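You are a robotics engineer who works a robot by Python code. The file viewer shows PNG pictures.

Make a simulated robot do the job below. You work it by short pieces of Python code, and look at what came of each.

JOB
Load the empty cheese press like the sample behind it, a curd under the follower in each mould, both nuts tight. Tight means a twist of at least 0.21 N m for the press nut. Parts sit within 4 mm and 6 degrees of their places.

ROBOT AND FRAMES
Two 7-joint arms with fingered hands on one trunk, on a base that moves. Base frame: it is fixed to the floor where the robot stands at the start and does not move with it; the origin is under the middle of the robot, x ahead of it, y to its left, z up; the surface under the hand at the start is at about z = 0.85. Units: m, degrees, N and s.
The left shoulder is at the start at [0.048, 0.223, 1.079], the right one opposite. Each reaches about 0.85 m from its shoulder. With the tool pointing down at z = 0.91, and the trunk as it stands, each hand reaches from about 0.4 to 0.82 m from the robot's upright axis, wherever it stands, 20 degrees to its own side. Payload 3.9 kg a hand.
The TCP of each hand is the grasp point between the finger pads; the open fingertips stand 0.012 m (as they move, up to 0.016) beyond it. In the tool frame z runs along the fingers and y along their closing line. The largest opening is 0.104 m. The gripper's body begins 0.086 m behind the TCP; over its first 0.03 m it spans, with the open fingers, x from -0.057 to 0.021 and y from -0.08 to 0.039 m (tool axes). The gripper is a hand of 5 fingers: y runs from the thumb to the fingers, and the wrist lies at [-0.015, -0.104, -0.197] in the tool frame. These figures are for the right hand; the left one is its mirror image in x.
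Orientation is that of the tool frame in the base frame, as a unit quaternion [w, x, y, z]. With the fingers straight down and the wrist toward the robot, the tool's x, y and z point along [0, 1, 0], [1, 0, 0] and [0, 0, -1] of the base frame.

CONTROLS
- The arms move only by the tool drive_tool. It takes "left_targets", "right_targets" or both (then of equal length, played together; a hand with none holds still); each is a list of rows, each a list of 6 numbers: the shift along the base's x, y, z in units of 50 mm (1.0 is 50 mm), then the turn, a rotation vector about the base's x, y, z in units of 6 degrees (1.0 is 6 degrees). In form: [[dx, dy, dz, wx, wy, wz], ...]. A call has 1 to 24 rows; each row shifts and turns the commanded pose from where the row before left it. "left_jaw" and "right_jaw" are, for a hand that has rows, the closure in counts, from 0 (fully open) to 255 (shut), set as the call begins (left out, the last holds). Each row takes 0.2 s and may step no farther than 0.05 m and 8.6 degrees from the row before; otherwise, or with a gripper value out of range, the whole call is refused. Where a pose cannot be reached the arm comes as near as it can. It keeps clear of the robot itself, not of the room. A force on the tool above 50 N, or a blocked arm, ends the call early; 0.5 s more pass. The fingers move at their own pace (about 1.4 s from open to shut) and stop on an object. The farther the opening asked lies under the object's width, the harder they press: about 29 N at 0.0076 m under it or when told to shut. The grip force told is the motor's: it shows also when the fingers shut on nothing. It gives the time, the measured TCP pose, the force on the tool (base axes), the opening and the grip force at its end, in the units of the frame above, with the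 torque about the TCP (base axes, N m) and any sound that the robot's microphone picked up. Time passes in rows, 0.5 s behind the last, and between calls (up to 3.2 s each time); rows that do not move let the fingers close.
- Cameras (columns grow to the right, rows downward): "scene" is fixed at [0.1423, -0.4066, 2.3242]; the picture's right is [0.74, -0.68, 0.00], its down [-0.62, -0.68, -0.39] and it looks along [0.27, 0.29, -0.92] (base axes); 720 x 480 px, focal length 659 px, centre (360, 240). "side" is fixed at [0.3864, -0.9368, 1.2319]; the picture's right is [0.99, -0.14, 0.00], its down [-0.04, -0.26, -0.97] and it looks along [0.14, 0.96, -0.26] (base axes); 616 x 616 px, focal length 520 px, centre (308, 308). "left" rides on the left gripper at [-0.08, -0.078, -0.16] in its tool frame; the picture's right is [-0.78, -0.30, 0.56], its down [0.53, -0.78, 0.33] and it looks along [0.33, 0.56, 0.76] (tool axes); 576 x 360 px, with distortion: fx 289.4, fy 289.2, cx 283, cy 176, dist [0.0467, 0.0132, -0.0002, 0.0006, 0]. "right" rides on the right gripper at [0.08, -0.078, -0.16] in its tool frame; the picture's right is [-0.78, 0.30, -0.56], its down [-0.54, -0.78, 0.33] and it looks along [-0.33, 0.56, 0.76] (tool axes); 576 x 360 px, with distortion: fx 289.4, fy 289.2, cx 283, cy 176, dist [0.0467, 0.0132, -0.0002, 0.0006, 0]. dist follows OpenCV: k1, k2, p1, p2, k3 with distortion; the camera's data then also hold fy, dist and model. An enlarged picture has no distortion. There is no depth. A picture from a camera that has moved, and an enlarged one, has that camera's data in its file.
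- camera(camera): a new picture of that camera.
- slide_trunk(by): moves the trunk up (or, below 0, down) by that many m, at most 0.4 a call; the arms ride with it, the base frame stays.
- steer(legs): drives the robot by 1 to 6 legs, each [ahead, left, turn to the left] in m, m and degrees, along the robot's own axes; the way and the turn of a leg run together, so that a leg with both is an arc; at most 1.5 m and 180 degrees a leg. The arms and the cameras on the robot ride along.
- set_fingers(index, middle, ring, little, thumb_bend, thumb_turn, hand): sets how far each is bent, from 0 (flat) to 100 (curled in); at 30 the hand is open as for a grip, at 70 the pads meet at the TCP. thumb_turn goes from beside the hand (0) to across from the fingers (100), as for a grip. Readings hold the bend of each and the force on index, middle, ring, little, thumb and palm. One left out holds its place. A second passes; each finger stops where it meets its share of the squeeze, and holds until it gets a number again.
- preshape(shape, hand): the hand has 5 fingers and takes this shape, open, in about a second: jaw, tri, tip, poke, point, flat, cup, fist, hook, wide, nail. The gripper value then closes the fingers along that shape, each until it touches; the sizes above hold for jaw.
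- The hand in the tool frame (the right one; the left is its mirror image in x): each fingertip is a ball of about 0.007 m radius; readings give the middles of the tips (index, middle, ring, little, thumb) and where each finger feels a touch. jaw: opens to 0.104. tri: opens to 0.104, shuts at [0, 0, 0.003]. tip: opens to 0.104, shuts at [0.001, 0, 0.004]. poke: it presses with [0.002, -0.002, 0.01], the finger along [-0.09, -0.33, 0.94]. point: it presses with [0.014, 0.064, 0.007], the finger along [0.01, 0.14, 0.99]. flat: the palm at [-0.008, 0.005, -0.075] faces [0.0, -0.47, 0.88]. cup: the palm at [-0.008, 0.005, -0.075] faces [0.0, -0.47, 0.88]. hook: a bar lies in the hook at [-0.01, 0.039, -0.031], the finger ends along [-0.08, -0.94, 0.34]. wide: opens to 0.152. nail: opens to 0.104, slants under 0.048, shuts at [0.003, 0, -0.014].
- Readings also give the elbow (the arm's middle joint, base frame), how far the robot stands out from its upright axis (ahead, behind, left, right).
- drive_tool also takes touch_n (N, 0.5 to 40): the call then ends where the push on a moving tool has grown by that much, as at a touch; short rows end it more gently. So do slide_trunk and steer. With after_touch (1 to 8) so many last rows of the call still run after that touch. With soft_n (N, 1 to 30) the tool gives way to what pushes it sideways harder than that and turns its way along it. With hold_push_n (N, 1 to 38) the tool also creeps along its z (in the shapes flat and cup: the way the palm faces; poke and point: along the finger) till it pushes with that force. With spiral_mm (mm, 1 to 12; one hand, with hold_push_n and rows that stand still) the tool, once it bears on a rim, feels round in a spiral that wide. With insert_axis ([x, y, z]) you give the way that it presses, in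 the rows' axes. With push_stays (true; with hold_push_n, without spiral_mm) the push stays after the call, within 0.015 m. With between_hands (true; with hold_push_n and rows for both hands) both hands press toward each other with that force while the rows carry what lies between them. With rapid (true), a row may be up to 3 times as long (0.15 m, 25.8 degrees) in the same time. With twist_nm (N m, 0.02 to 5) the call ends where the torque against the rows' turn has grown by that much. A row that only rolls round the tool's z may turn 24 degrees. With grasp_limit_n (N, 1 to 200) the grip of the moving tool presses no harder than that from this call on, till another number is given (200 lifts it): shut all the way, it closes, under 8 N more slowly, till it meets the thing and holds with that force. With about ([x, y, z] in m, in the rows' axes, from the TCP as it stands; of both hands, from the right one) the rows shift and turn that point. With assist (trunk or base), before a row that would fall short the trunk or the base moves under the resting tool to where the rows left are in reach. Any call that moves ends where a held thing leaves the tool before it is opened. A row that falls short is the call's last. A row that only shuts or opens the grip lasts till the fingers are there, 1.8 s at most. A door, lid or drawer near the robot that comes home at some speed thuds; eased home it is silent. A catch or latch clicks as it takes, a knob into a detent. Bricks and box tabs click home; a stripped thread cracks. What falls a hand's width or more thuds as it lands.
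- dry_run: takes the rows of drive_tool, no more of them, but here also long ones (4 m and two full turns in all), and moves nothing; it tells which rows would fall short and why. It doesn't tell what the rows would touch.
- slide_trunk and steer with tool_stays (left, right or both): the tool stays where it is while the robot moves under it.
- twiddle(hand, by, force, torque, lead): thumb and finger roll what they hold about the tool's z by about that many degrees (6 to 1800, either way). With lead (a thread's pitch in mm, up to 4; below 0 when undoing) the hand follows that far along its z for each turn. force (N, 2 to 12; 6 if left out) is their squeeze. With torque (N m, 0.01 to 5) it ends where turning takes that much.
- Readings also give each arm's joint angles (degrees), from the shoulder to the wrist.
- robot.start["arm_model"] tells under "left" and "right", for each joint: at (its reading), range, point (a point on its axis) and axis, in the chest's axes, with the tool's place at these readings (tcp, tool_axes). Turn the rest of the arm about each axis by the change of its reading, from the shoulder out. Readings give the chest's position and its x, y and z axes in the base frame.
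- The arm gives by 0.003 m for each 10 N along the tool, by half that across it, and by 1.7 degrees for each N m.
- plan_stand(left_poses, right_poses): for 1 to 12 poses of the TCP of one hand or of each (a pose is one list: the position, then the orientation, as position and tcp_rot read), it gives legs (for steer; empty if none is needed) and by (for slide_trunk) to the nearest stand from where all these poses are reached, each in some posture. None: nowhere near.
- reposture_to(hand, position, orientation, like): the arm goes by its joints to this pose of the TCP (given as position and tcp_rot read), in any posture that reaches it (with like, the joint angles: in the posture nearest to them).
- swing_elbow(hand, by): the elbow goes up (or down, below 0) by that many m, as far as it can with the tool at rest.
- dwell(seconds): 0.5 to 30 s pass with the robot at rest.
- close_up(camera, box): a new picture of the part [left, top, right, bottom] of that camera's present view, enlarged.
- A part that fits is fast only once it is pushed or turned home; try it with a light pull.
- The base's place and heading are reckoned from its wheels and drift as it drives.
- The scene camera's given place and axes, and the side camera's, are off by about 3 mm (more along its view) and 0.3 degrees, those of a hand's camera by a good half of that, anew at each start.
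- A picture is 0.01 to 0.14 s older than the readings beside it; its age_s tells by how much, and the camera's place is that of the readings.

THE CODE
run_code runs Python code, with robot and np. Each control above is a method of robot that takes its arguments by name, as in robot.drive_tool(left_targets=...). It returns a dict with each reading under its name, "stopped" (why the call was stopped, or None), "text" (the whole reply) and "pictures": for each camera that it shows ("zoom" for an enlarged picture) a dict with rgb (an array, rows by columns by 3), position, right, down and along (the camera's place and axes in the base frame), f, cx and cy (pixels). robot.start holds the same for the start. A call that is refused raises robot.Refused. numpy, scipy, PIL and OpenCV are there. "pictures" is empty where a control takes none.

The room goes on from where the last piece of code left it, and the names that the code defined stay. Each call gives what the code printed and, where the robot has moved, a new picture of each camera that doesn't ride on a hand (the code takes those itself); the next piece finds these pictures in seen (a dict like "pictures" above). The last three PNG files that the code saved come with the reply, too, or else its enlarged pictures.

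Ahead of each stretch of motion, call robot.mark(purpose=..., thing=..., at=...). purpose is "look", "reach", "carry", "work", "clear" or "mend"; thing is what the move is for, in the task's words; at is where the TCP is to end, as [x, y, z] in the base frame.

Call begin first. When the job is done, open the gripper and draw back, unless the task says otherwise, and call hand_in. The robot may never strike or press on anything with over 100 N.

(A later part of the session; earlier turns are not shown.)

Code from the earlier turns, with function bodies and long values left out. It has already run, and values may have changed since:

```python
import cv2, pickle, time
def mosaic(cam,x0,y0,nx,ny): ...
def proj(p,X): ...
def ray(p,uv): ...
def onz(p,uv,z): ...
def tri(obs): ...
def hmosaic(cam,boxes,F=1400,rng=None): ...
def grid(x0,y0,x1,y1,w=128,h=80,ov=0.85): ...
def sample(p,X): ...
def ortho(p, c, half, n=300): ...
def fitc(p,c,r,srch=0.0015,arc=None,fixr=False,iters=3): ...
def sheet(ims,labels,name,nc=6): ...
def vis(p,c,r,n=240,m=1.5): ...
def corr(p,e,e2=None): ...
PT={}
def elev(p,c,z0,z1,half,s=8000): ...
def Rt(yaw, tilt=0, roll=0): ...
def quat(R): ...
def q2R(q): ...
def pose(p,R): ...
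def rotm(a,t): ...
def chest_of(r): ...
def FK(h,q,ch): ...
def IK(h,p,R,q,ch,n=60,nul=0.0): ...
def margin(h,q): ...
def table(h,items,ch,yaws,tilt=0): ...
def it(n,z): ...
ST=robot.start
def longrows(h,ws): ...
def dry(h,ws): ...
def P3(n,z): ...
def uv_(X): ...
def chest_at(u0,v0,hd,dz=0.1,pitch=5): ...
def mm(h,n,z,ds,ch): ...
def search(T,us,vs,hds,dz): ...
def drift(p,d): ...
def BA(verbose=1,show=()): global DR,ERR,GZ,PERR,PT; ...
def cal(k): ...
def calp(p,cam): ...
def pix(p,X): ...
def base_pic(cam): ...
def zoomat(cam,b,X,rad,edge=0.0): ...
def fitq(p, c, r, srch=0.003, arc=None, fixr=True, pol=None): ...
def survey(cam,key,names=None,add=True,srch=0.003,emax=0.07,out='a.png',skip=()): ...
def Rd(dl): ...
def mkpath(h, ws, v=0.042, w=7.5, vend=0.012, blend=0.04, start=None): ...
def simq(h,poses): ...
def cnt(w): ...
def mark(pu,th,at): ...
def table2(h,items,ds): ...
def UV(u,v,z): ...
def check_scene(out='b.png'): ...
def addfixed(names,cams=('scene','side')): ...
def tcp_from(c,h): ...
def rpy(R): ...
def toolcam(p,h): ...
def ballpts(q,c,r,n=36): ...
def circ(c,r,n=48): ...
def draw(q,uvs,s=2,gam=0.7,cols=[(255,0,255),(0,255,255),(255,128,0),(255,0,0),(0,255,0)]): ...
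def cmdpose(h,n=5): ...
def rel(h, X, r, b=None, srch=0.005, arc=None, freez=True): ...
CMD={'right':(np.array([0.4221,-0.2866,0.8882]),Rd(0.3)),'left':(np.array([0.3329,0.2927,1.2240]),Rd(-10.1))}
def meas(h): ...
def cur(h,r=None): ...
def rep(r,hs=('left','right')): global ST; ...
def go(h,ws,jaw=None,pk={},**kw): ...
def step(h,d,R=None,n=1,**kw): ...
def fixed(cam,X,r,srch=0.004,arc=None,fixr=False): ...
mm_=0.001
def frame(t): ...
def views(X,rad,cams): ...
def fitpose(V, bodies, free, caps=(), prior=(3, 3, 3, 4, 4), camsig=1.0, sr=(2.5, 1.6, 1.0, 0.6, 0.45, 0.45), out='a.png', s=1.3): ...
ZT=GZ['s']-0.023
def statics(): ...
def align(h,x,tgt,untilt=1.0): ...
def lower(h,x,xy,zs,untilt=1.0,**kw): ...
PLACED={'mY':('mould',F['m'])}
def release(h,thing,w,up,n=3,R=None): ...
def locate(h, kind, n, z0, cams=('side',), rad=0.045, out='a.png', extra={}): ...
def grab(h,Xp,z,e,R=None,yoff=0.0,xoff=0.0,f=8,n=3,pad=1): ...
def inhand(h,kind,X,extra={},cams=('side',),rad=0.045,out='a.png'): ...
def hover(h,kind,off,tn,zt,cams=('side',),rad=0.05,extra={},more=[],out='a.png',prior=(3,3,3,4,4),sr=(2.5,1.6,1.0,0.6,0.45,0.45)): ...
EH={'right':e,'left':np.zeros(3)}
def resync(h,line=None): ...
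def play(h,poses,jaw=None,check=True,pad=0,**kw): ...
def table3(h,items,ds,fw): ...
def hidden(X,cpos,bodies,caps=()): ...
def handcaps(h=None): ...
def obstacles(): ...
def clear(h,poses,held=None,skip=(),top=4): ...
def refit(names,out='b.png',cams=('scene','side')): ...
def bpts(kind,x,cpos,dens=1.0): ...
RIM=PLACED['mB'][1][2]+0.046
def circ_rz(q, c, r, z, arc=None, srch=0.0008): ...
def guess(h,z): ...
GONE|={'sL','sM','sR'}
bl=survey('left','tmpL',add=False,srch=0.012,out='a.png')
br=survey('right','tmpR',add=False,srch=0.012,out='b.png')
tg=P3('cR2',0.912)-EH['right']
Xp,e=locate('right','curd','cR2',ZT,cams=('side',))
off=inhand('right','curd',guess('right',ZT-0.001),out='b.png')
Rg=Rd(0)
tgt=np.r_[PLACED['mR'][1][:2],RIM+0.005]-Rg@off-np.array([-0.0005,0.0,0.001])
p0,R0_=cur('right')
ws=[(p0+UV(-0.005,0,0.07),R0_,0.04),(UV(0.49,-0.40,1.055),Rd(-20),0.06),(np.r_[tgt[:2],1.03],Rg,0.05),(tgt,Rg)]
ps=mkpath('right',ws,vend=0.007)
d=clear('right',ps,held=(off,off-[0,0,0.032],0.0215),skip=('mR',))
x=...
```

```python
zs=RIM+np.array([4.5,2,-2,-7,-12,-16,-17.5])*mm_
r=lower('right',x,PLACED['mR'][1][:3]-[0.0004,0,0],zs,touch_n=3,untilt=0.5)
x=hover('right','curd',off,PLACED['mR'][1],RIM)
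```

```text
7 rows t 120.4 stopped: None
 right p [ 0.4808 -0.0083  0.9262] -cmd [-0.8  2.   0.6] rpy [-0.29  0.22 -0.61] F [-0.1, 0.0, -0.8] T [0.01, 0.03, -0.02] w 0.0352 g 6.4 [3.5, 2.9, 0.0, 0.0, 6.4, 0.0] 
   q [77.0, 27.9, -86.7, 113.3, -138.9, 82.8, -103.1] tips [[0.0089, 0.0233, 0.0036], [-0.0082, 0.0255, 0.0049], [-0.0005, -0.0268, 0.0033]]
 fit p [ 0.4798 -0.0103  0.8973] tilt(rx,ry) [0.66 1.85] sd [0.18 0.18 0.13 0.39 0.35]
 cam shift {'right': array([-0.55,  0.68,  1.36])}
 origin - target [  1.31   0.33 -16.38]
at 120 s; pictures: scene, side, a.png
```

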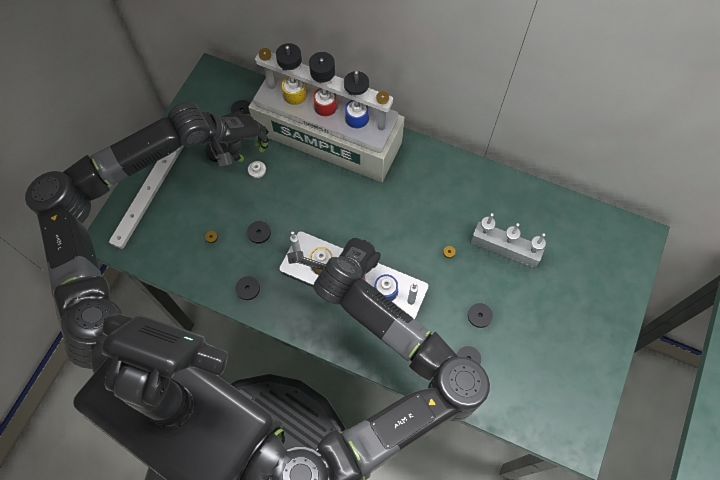

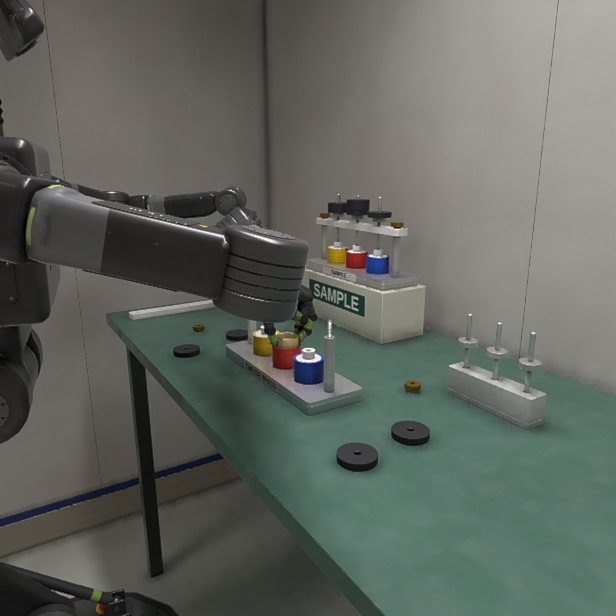

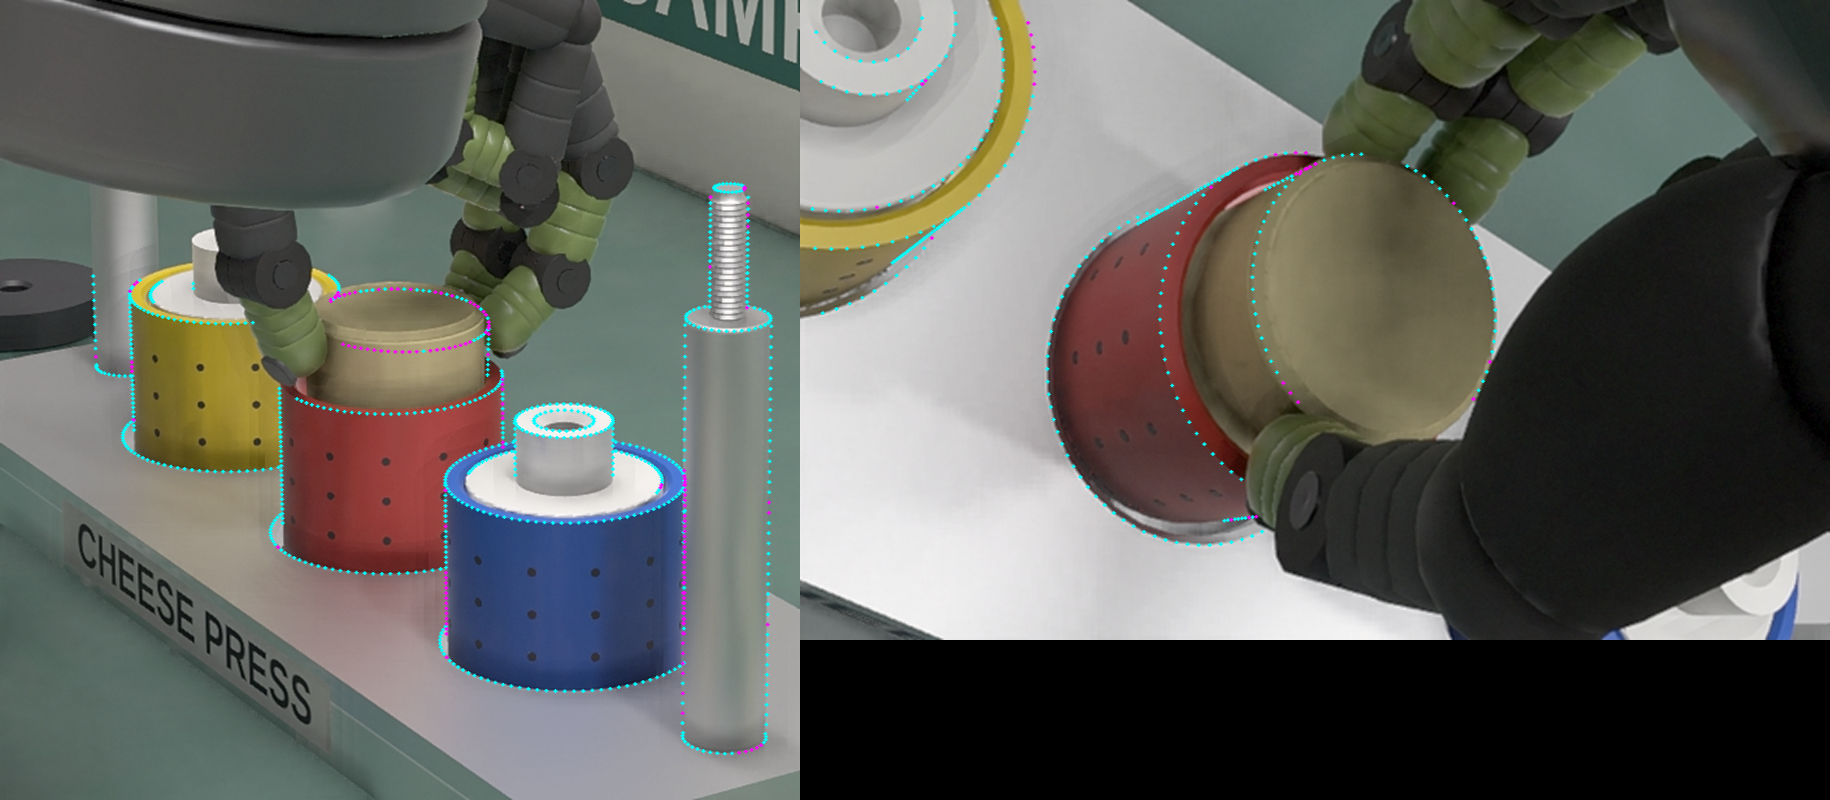

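```python
r=release('right','curd',0.056,0.025,n=2)
def raydist(h,q,cam,X):
    P=FK(h,q,chest_of(ST))[2];c=cal({'side':'S','scene':'C'}[cam])['position'];d=(c-X)/np.linalg.norm(c-X);out=9
    for a,b_,r in[(P[1],P[3],0.06),(P[3],P[3]+1e-3,0.075),(P[3],P[5],0.05)]:
        A=a+(b_-a)*np.linspace(0,1,30)[:,None]-X;out=min(out,np.linalg.norm(A-(A@d)[:,None]*d,axis=1).min()-r)
    return round(out*1000)
p0,R0_=cur('right')
for u,v,z,dl in[(0.56,-0.46,1.03,-20),(0.56,-0.46,1.08,-20),(0.52,-0.50,1.03,-25),(0.52,-0.52,1.08,-25),(0.57,-0.42,1.06,-15),(0.50,-0.56,1.04,-25)]:
    ps=mkpath('right',[(np.r_[p0[:2],1.04],R0_,0.05),(UV(u,v,z),Rd(dl))]);q=np.radians(simq('right',ps)[2])
    print(u,v,z,dl,uv_(simq('right',ps)[3]),[(cam,n,raydist('right',q,cam,PT[n])) for cam in('side','scene') for n in('postL','postR')])
```

```text
3 rows t 122.4 stopped: None
 right p [ 0.4821 -0.0101  0.9507] -cmd [0.5 0.2 0.1] rpy [-0.29  0.22 -0.61] F [0.5, 0.4, -0.1] T [-0.01, -0.01, 0.0] w 0.0568 g 0.0 [0.0, 0.0, 0.0, 0.1, 0.1, 0.0] 
   q [79.4, 28.0, -85.0, 114.1, -135.8, 84.6, -103.8] tips [[0.0089, 0.0349, 0.0041], [-0.0087, 0.0352, 0.0032], [0.0, -0.0366, 0.0028]]
0.56 -0.46 1.03 -20 [ 0.1855 -0.5649  1.1784] [('side', 'postL', -20), ('side', 'postR', 43), ('scene', 'postL', 278), ('scene', 'postR', 61)]
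0.56 -0.46 1.08 -20 [ 0.1905 -0.5611  1.1998] [('side', 'postL', 0), ('side', 'postR', 57), ('scene', 'postL', 275), ('scene', 'postR', 66)]
0.52 -0.5 1.03 -25 [ 0.1468 -0.5937  1.178 ] [('side', 'postL', -22), ('side', 'postR', 46), ('scene', 'postL', 299), ('scene', 'postR', 76)]
0.52 -0.52 1.08 -25 [ 0.1462 -0.5946  1.1969] [('side', 'postL', -9), ('side', 'postR', 55), ('scene', 'postL', 311), ('scene', 'postR', 98)]
0.57 -0.42 1.06 -15 [ 0.2045 -0.5477  1.1913] [('side', 'postL', -2), ('side', 'postR', 54), ('scene', 'postL', 251), ('scene', 'postR', 44)]
0.5 -0.56 1.04 -25 [ 0.1128 -0.6128  1.1819] [('side', 'postL', -9), ('side', 'postR', 57), ('scene', 'postL', 346), ('scene', 'postR', 130)]
at 122 s; pictures: scene, side
```

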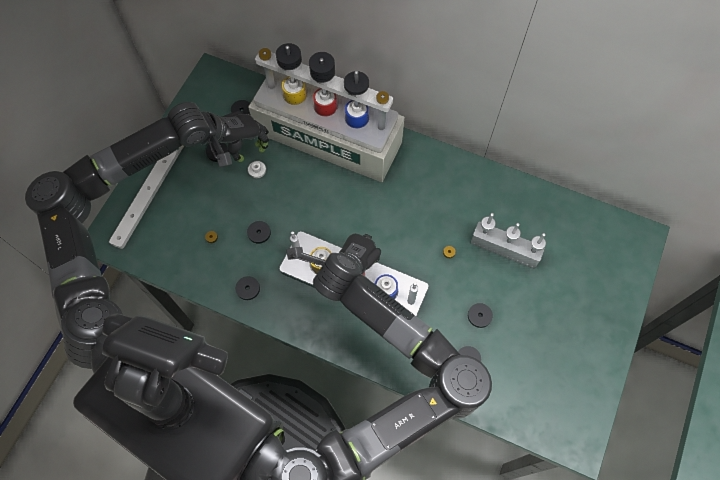

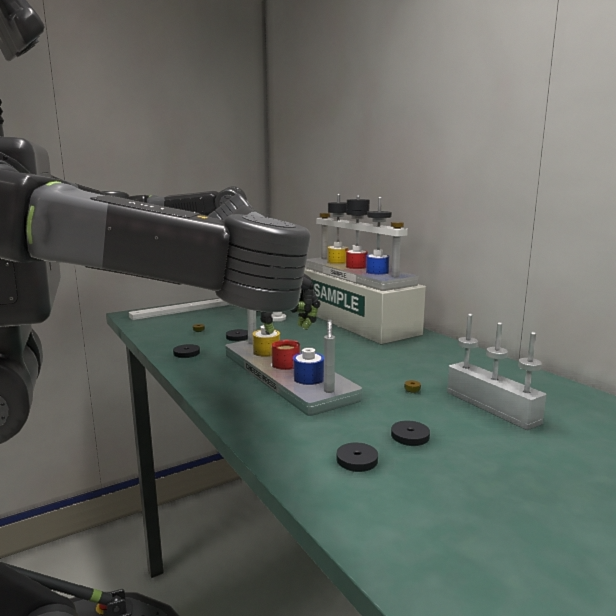

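```python
tg=UV(0.578,-0.435,1.09)
ps=mkpath('right',[(np.r_[p0[:2],1.03],R0_,0.06),(tg,Rd(-18))],vend=0.015);d=clear('right',ps)
assert d>0.008
mark('reach','press nut',tg);r=play('right',ps,jaw=cnt(0.044))
Rg=Rd(-30);tg=P3('f3',ZT+0.052)-EH['left']
ps=mkpath('left',[(tg,Rg)],vend=0.008,v=0.025);d=clear('left',ps)
mark('reach','follower',P3('f3',ZT+0.024));r=play('left',ps)
V=views(PLACED['mR'][1][:3]+[0,0,0.035],0.04,['scene','side'])
F,cs=fitpose(V,{**statics(),**PLACED,'c':('curd',PLACED['mR'][1][:3]+[0,0,0.004])},['mR'],handcaps(),prior=(1,1,1,1,1),out='b.png');PLACED['mR']=('mould_in',F['mR'])
Xp,e=locate('left','foll','f3',ZT,cams=('scene',),rad=0.035)
```

```text
clearance [('mR0', 34, 'hand', 0), ('mY0', 61, 'hand', 0), ('mB0', 63, 'hand', 0), ('fY0', 65, 'hand', 0)] margins ((27, 6), np.float64(0.0))
10 rows t 124.9 stopped: None
 right p [ 0.7057 -0.1671  1.0891] -cmd [ 1.9 -0.  -0.9] rpy [  0.01   0.32 -18.42] F [0.5, 0.3, 0.6] T [0.0, 0.0, 0.01] w 0.0435 g 0.1 [0.0, 0.0, 0.1, 0.0, 0.0, 0.0] 
   q [92.5, 36.5, -74.1, 76.1, -119.8, 80.6, -134.1] tips [[0.0093, 0.0288, 0.0034], [-0.0091, 0.0295, 0.0039], [-0.0006, -0.0302, 0.0023]]
 clearance [('f3', 15, 'hand', 3), ('pedestal', 46, 'hand', 3), ('wL3', 78, 'hand', 3), ('sample', 80, 'palm', 3)] margins ((55, 4), np.float64(0.0002))
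4 rows t 126.1 stopped: None
 left p [0.4945 0.3713 0.9014] -cmd [-1.5 -0.6 -0.9] rpy [ -0.16  -0.01 -29.93] F [-0.1, 0.7, -0.2] T [-0.01, 0.0, -0.02] w 0.0388 g 0.0 [0.1, 0.0, 0.0, 0.0, 0.0, 0.0] 
   q [61.0, 59.5, -63.2, 87.3, 71.5, -52.2, 5.9] tips [[-0.0099, 0.0268, 0.0048], [0.009, 0.0271, 0.0046], [0.0001, -0.0282, 0.0029]]
 fit mR [ 0.4776 -0.0112  0.8677] tilt(rx,ry) [ 0.12 -0.21] sd [0.07 0.09 0.05 0.09 0.09]
 cam shift {}
 fit p [0.4946 0.371  0.8518] tilt(rx,ry) [ 0. -0.] sd [0.04 0.07 0.1  0.01 0.01]
 cam shift {'left': array([-0.72,  0.82, -0.1 ])}
 part moved [0.03 0.07 0.01] true TCP [0.4939 0.3715 0.9021] -cmd [-2.09 -0.39 -0.16] rpy [ -0.08   0.06 -29.87]
at 126 s; pictures: scene, side, b.png, a.png
```

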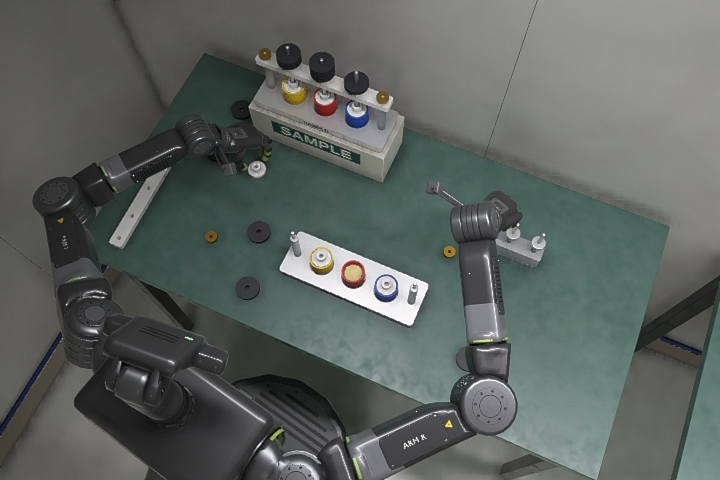

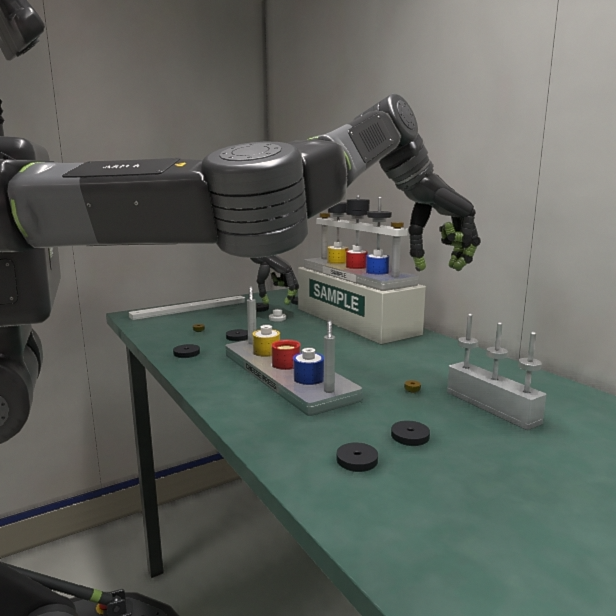

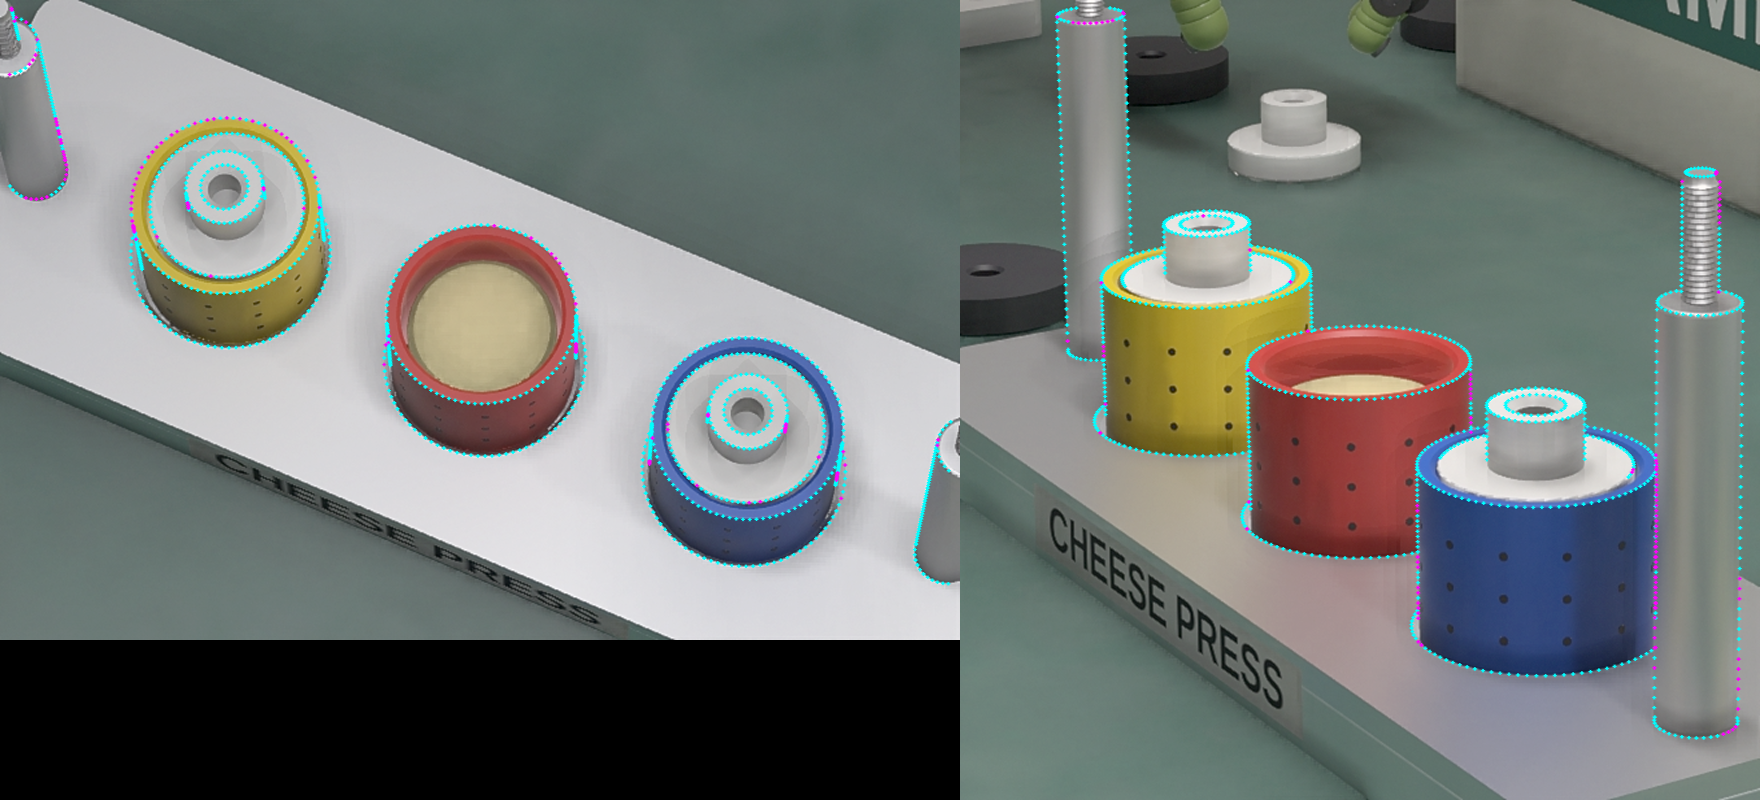

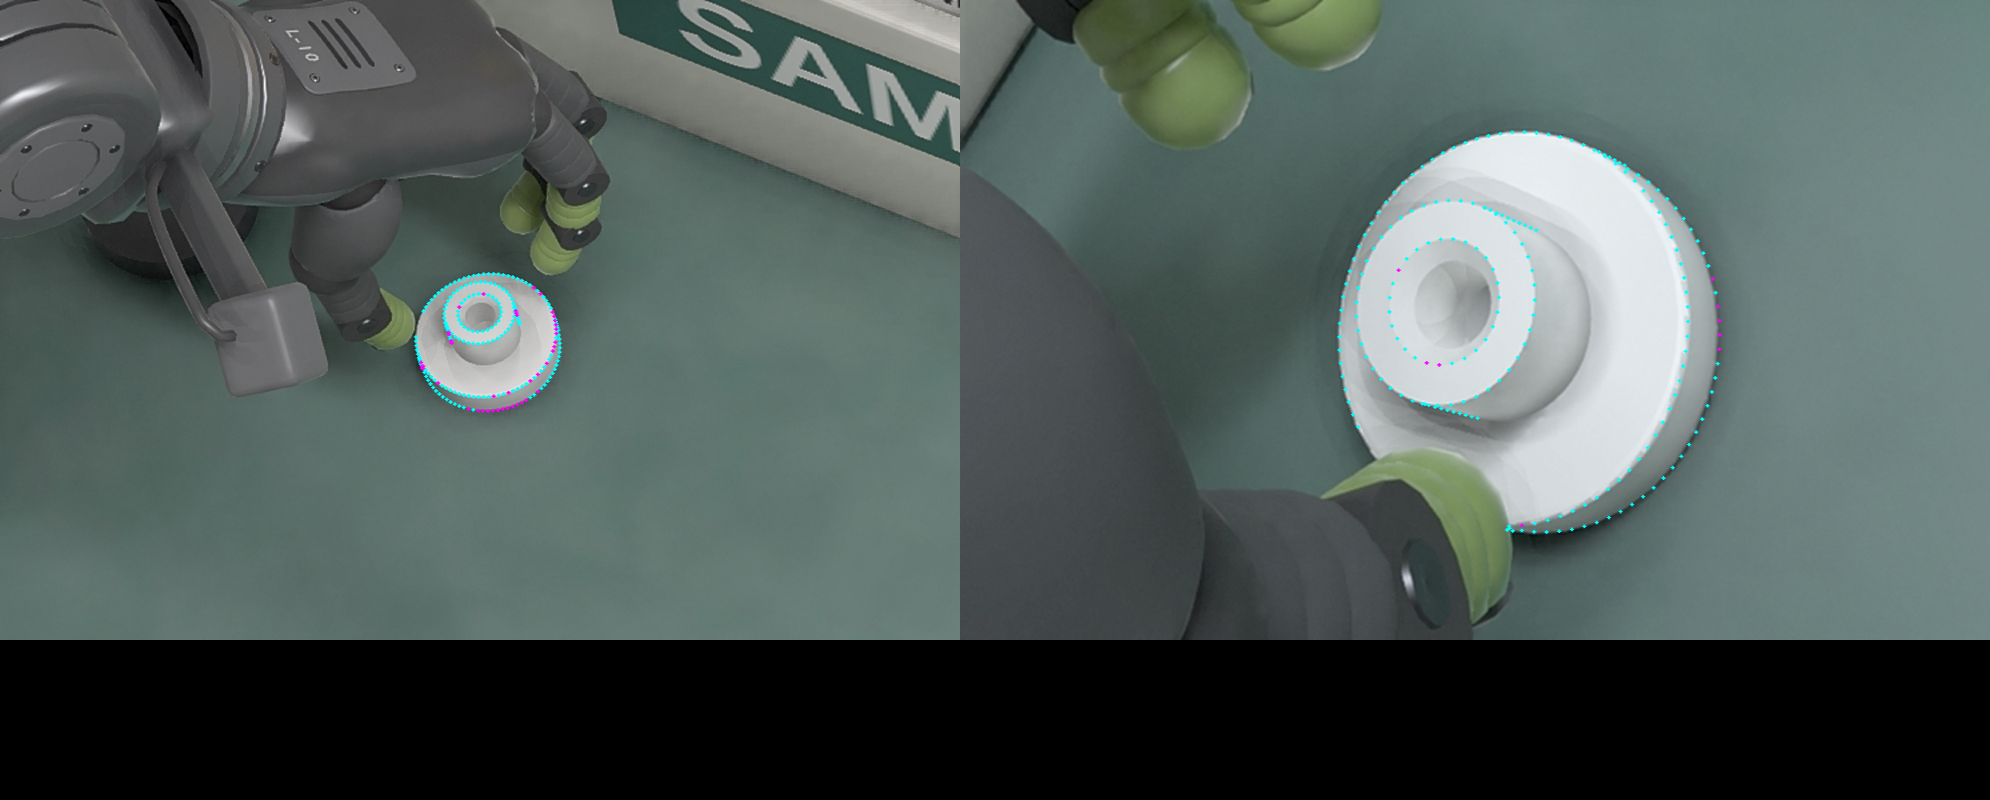

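```python
EH['left']=e
r=grab('left',Xp,ZT+0.0238,e+[0,0,0.0005],yoff=0.0,f=9)
off=inhand('left','foll',guess('left',ZT-0.001),rad=0.035,out='b.png')
assert ST['left_grasp_force']>4 and np.abs(off[:2]).max()<0.004
GONE.add('f3')
Rg=Rd(-30);tgt=np.r_[PLACED['mR'][1][:2],RIM+0.0055]-Rg@off-np.array([-0.0015,-0.0003,0.001])
p0,R0_=cur('left')
ws=[(np.r_[p0[:2],0.96],R0_,0.05),(UV(0.535,-0.13,0.985),Rg,0.07),(np.r_[tgt[:2],0.975],Rg,0.025),(tgt,Rg)]
ps=mkpath('left',ws,vend=0.007);d=clear('left',ps,held=(off,off-[0,0,0.01],0.0222),skip=('mR',))
if d>0.012:
    mark('carry','follower',tgt-[0,0,0.015]);r=play('left',ps)
    x=hover('left','foll',off,PLACED['mR'][1],RIM,rad=0.042,cams=('side','scene'),sr=(3,2.5,1.6,1.0,0.6,0.45,0.45))
```

```text
3 rows t 127.1 stopped: None
 left p [0.4956 0.3716 0.8738] -cmd [-1.1  0.2 -1.4] rpy [  0.     0.   -29.93] F [-0.1, -0.2, -0.4] T [-0.03, -0.01, -0.01] w 0.0388 g 0.0 [0.1, 0.0, 0.1, 0.0, 0.0, 0.1] 
   q [58.4, 58.3, -63.8, 85.3, 70.3, -49.0, 5.3] tips [[-0.0099, 0.0268, 0.0048], [0.009, 0.0271, 0.0046], [0.0001, -0.0282, 0.0029]]
1 rows t 128.6 stopped: None
 left p [0.4956 0.3715 0.8742] -cmd [-1.1  0.1 -1. ] rpy [  0.     0.   -29.93] F [0.0, 0.3, -0.5] T [-0.01, 0.0, -0.03] w 0.0119 g 6.3 [2.8, 4.6, 0.1, 0.0, 7.5, 0.1] 
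   q [58.4, 58.3, -63.8, 85.4, 70.3, -49.0, 5.4] tips [[-0.009, 0.0125, 0.0033], [0.0088, 0.0158, 0.0047], [0.0002, -0.0132, 0.0035]]
 fit p [0.4975 0.3703 0.8525] tilt(rx,ry) [ 0.11 -0.1 ] sd [0.18 0.12 0.32 0.26 0.36]
 cam shift {'left': array([ 0.,  0., -0.])}
 origin in tool [ 0.79  0.76 22.81]
 clearance [('mY0', 32, 'held', 14), ('mB0', 33, 'held', 14), ('fY0', 37, 'held', 14), ('fB0', 38, 'held', 14)] margins ((28, 6), np.float64(0.0001))
15 rows t 132.8 stopped: None
 left p [ 0.4776 -0.0096  0.9394] -cmd [-0.7  2.  -1.6] rpy [  0.     0.   -29.93] F [0.9, -0.5, -0.4] T [0.01, -0.03, -0.02] w 0.0133 g 8.8 [3.6, 4.8, 0.1, 0.0, 8.3, 0.0] 
   q [69.4, 20.0, -75.8, 109.4, 38.7, -85.6, 62.7] tips [[-0.0078, 0.0133, 0.0038], [0.0087, 0.0145, 0.0043], [-0.0003, -0.0137, 0.0025]]
 fit p [ 0.4744 -0.013   0.9187] tilt(rx,ry) [-0.98  2.21] sd [0.08 0.08 0.07 0.22 0.24]
 cam shift {'left': array([-1.35, -0.55,  0.01])}
 origin - target [-3.19 -1.79  5.01]
at 133 s; pictures: scene, side, b.png, a.png
```

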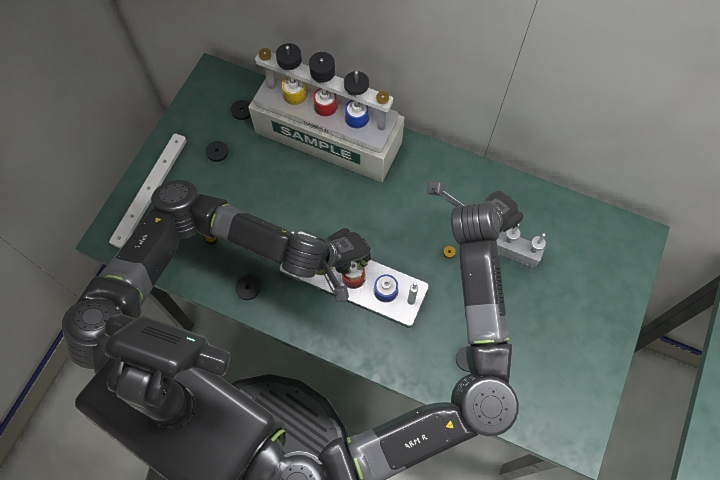

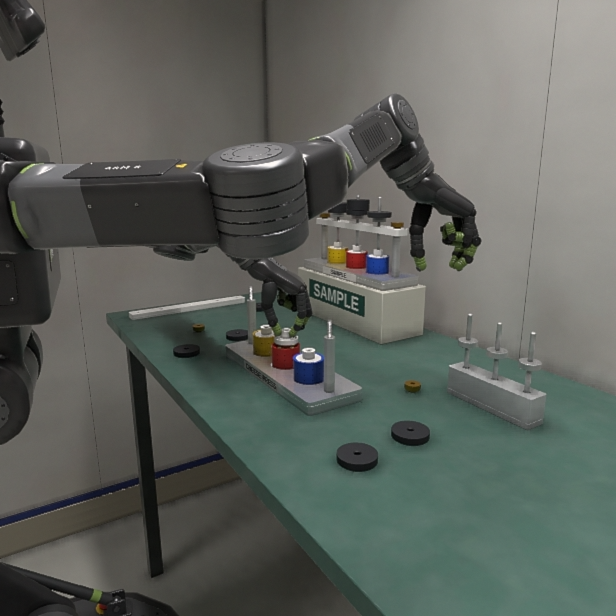

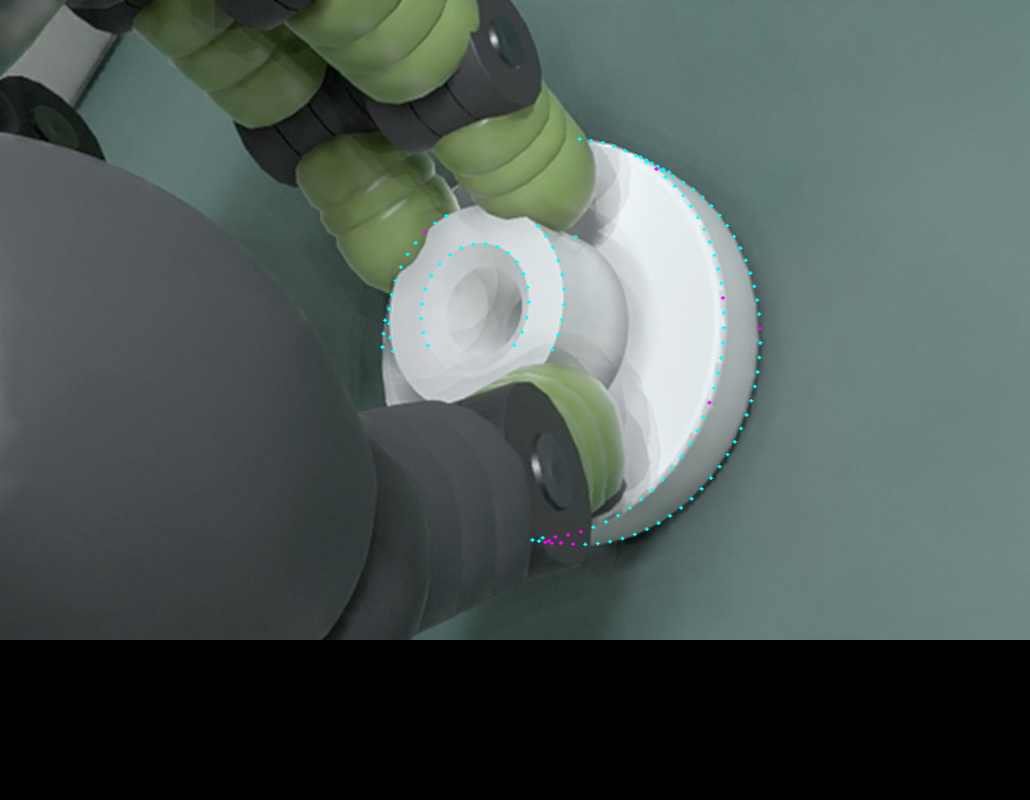

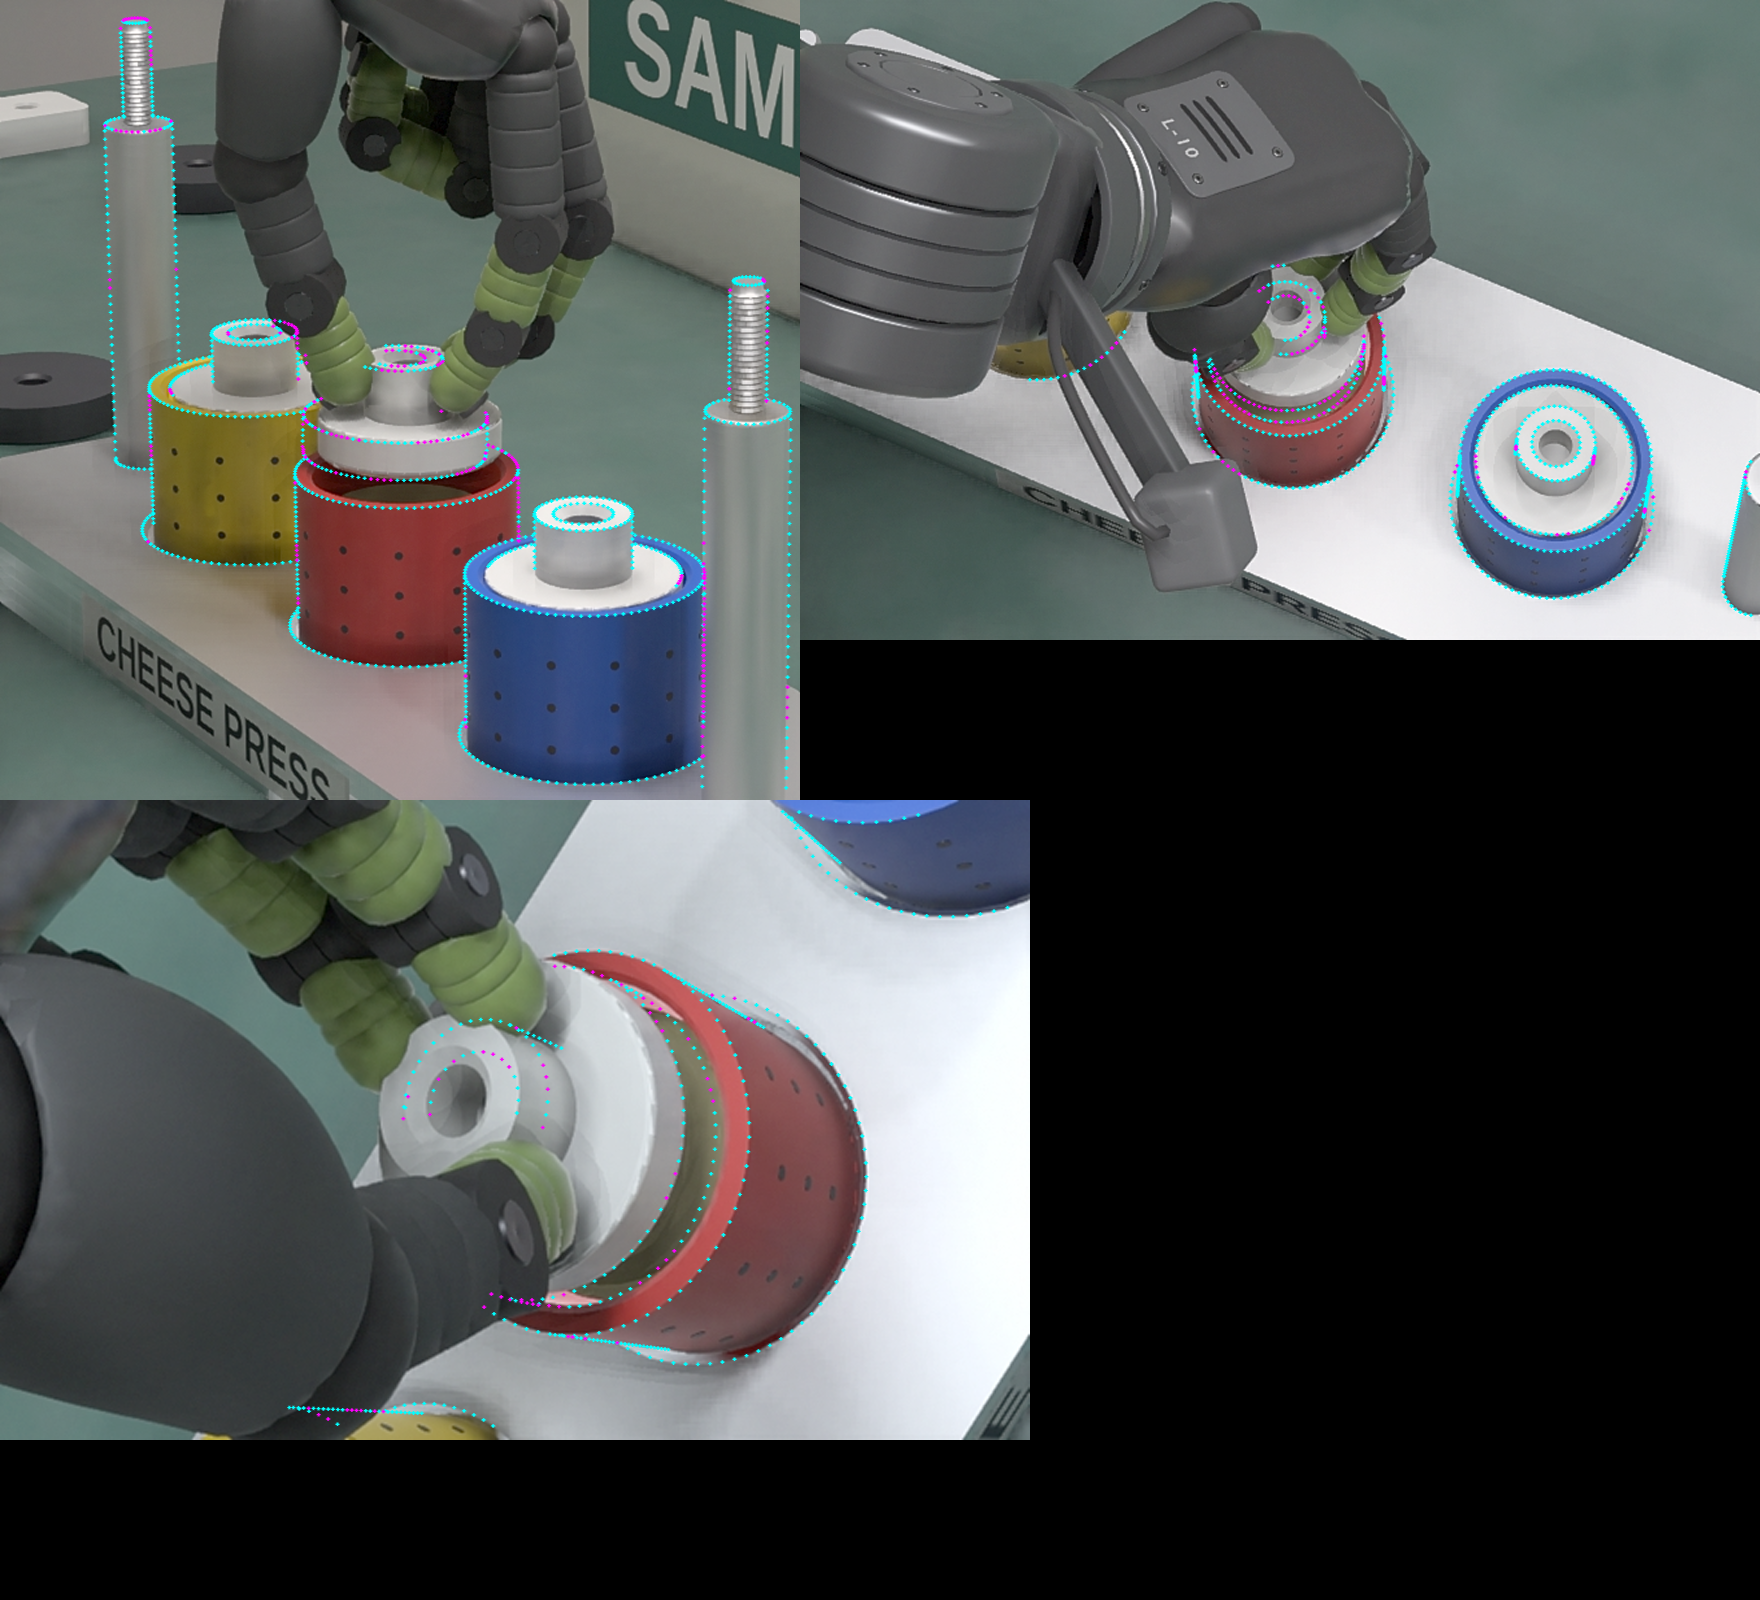

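```python
def score(V,kind,x,cs,bodies,caps):
    tot=0;n=0
    for q in V:
        sh=cs.get(q['cam'],np.zeros(3));cp=q['position']+sh;H,W=q['rgb'].shape[:2]
        Pl,Tl=bpts(kind,x,cp);R=frame(x[3:5]);X=Pl@R.T+x[:3];uv=proj(q,X-sh)
        k=(uv[:,0]>6)&(uv[:,0]<W-6)&(uv[:,1]>6)&(uv[:,1]<H-6)&~hidden(X,cp,bodies+[(kind,x)],caps)
        if k.sum()<3:continue
        X,Tl,uv=X[k],Tl[k],uv[k];tt=proj(q,X+1e-4*Tl@R.T-sh)-uv;tt/=np.linalg.norm(tt,axis=1,keepdims=True);nn=np.stack([-tt[:,1],tt[:,0]],1)
        s_=lambda d:cv2.remap(q['g'],(uv+nn*d-.5)[:,:1].astype(np.float32),(uv+nn*d-.5)[:,1:].astype(np.float32),cv2.INTER_LINEAR)[:,0]
        tot+=np.minimum(np.linalg.norm(s_(1.2)-s_(-1.2),axis=1),1.5).sum();n+=k.sum()
    return tot/max(n,1)
import io,contextlib
def mfit(V,bodies,kind,X,prior=(3,3,3,4,4),out='a.png',d=0.0018,camsig=1.0):
    X=np.r_[X,np.zeros(5-len(X))];caps=handcaps();res=[]
    near={n:b for n,b in bodies.items() if np.linalg.norm(np.array(b[1])[:2]-X[:2])<0.16}
    bl_=[(k,np.r_[x,np.zeros(5-len(x))]) for k,x in near.values()]
    for o in[(0,0,0),(1,0,0),(-1,0,0),(0,1,0),(0,-1,0),(0,0,1),(0,0,-1),(1,1,0),(-1,-1,0)]:
        with contextlib.redirect_stdout(io.StringIO()):
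            F,cs=fitpose(V,{**near,'p':(kind,X+np.r_[np.array(o)*d,0,0])},['p'],caps,prior=prior,out=None,sr=(1.8,1.2,0.7,0.45),camsig=camsig)
        res.append((score(V,kind,F['p'],cs,bl_,caps),F['p']))
    res.sort(key=lambda a:-a[0]);print(' scores',[round(float(a[0]),2) for a in res])
    F,cs=fitpose(V,{**near,'p':(kind,res[0][1])},['p'],caps,prior=prior,out=out,sr=(1.5,0.8,0.5,0.45),camsig=camsig)
    return F['p'],cs
def hover(h,kind,off,tn,zt,cams=('side',),rad=0.05,extra={},more=[],out='a.png',prior=(3,3,3,4,4),X=None,dz=0.012,**kw):
    p,R=cur(h);X=p+R@off+EH[h] if X is None else X
    V=views(X[:3]+[0,0,dz],rad,list(cams)+[h])
    for Xi,ri,ci in more:V+=views(Xi,ri,ci)
    x,cs=mfit(V,{**statics(),**PLACED,**extra},kind,X,prior,out)
    pt=tcp_from([q for q in V if q['cam']==h][0]['base'],h)[0]+cs[h];EH[h]=pt-p
    print(' origin - target',np.round((x[:3]-np.r_[tn[:2],zt])*1000,2),'in tool',np.round(R.T@(x[:3]-pt)*1000,1),'e',np.round(EH[h]*1000,1))
    return x
t=time.time()
x=hover('left','foll',off,PLACED['mR'][1],RIM,rad=0.042,cams=('side','scene'));print(time.time()-t)
```

```text
scores [1.36, 1.35, 1.35, 1.35, 0.93, 0.93, 0.91, 0.88, 0.83]
 fit p [ 0.4784 -0.0098  0.9178] tilt(rx,ry) [-1.33  0.72] sd [0.05 0.06 0.04 0.16 0.16]
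 cam shift {'left': array([-1.32, -0.52, -0.18])}
 origin - target [0.82 1.33 4.05] in tool [ 0.7  1.1 23. ] e [-1.   1.2 -0.3]
37.17799615859985
at 133 s; pictures: a.png
```

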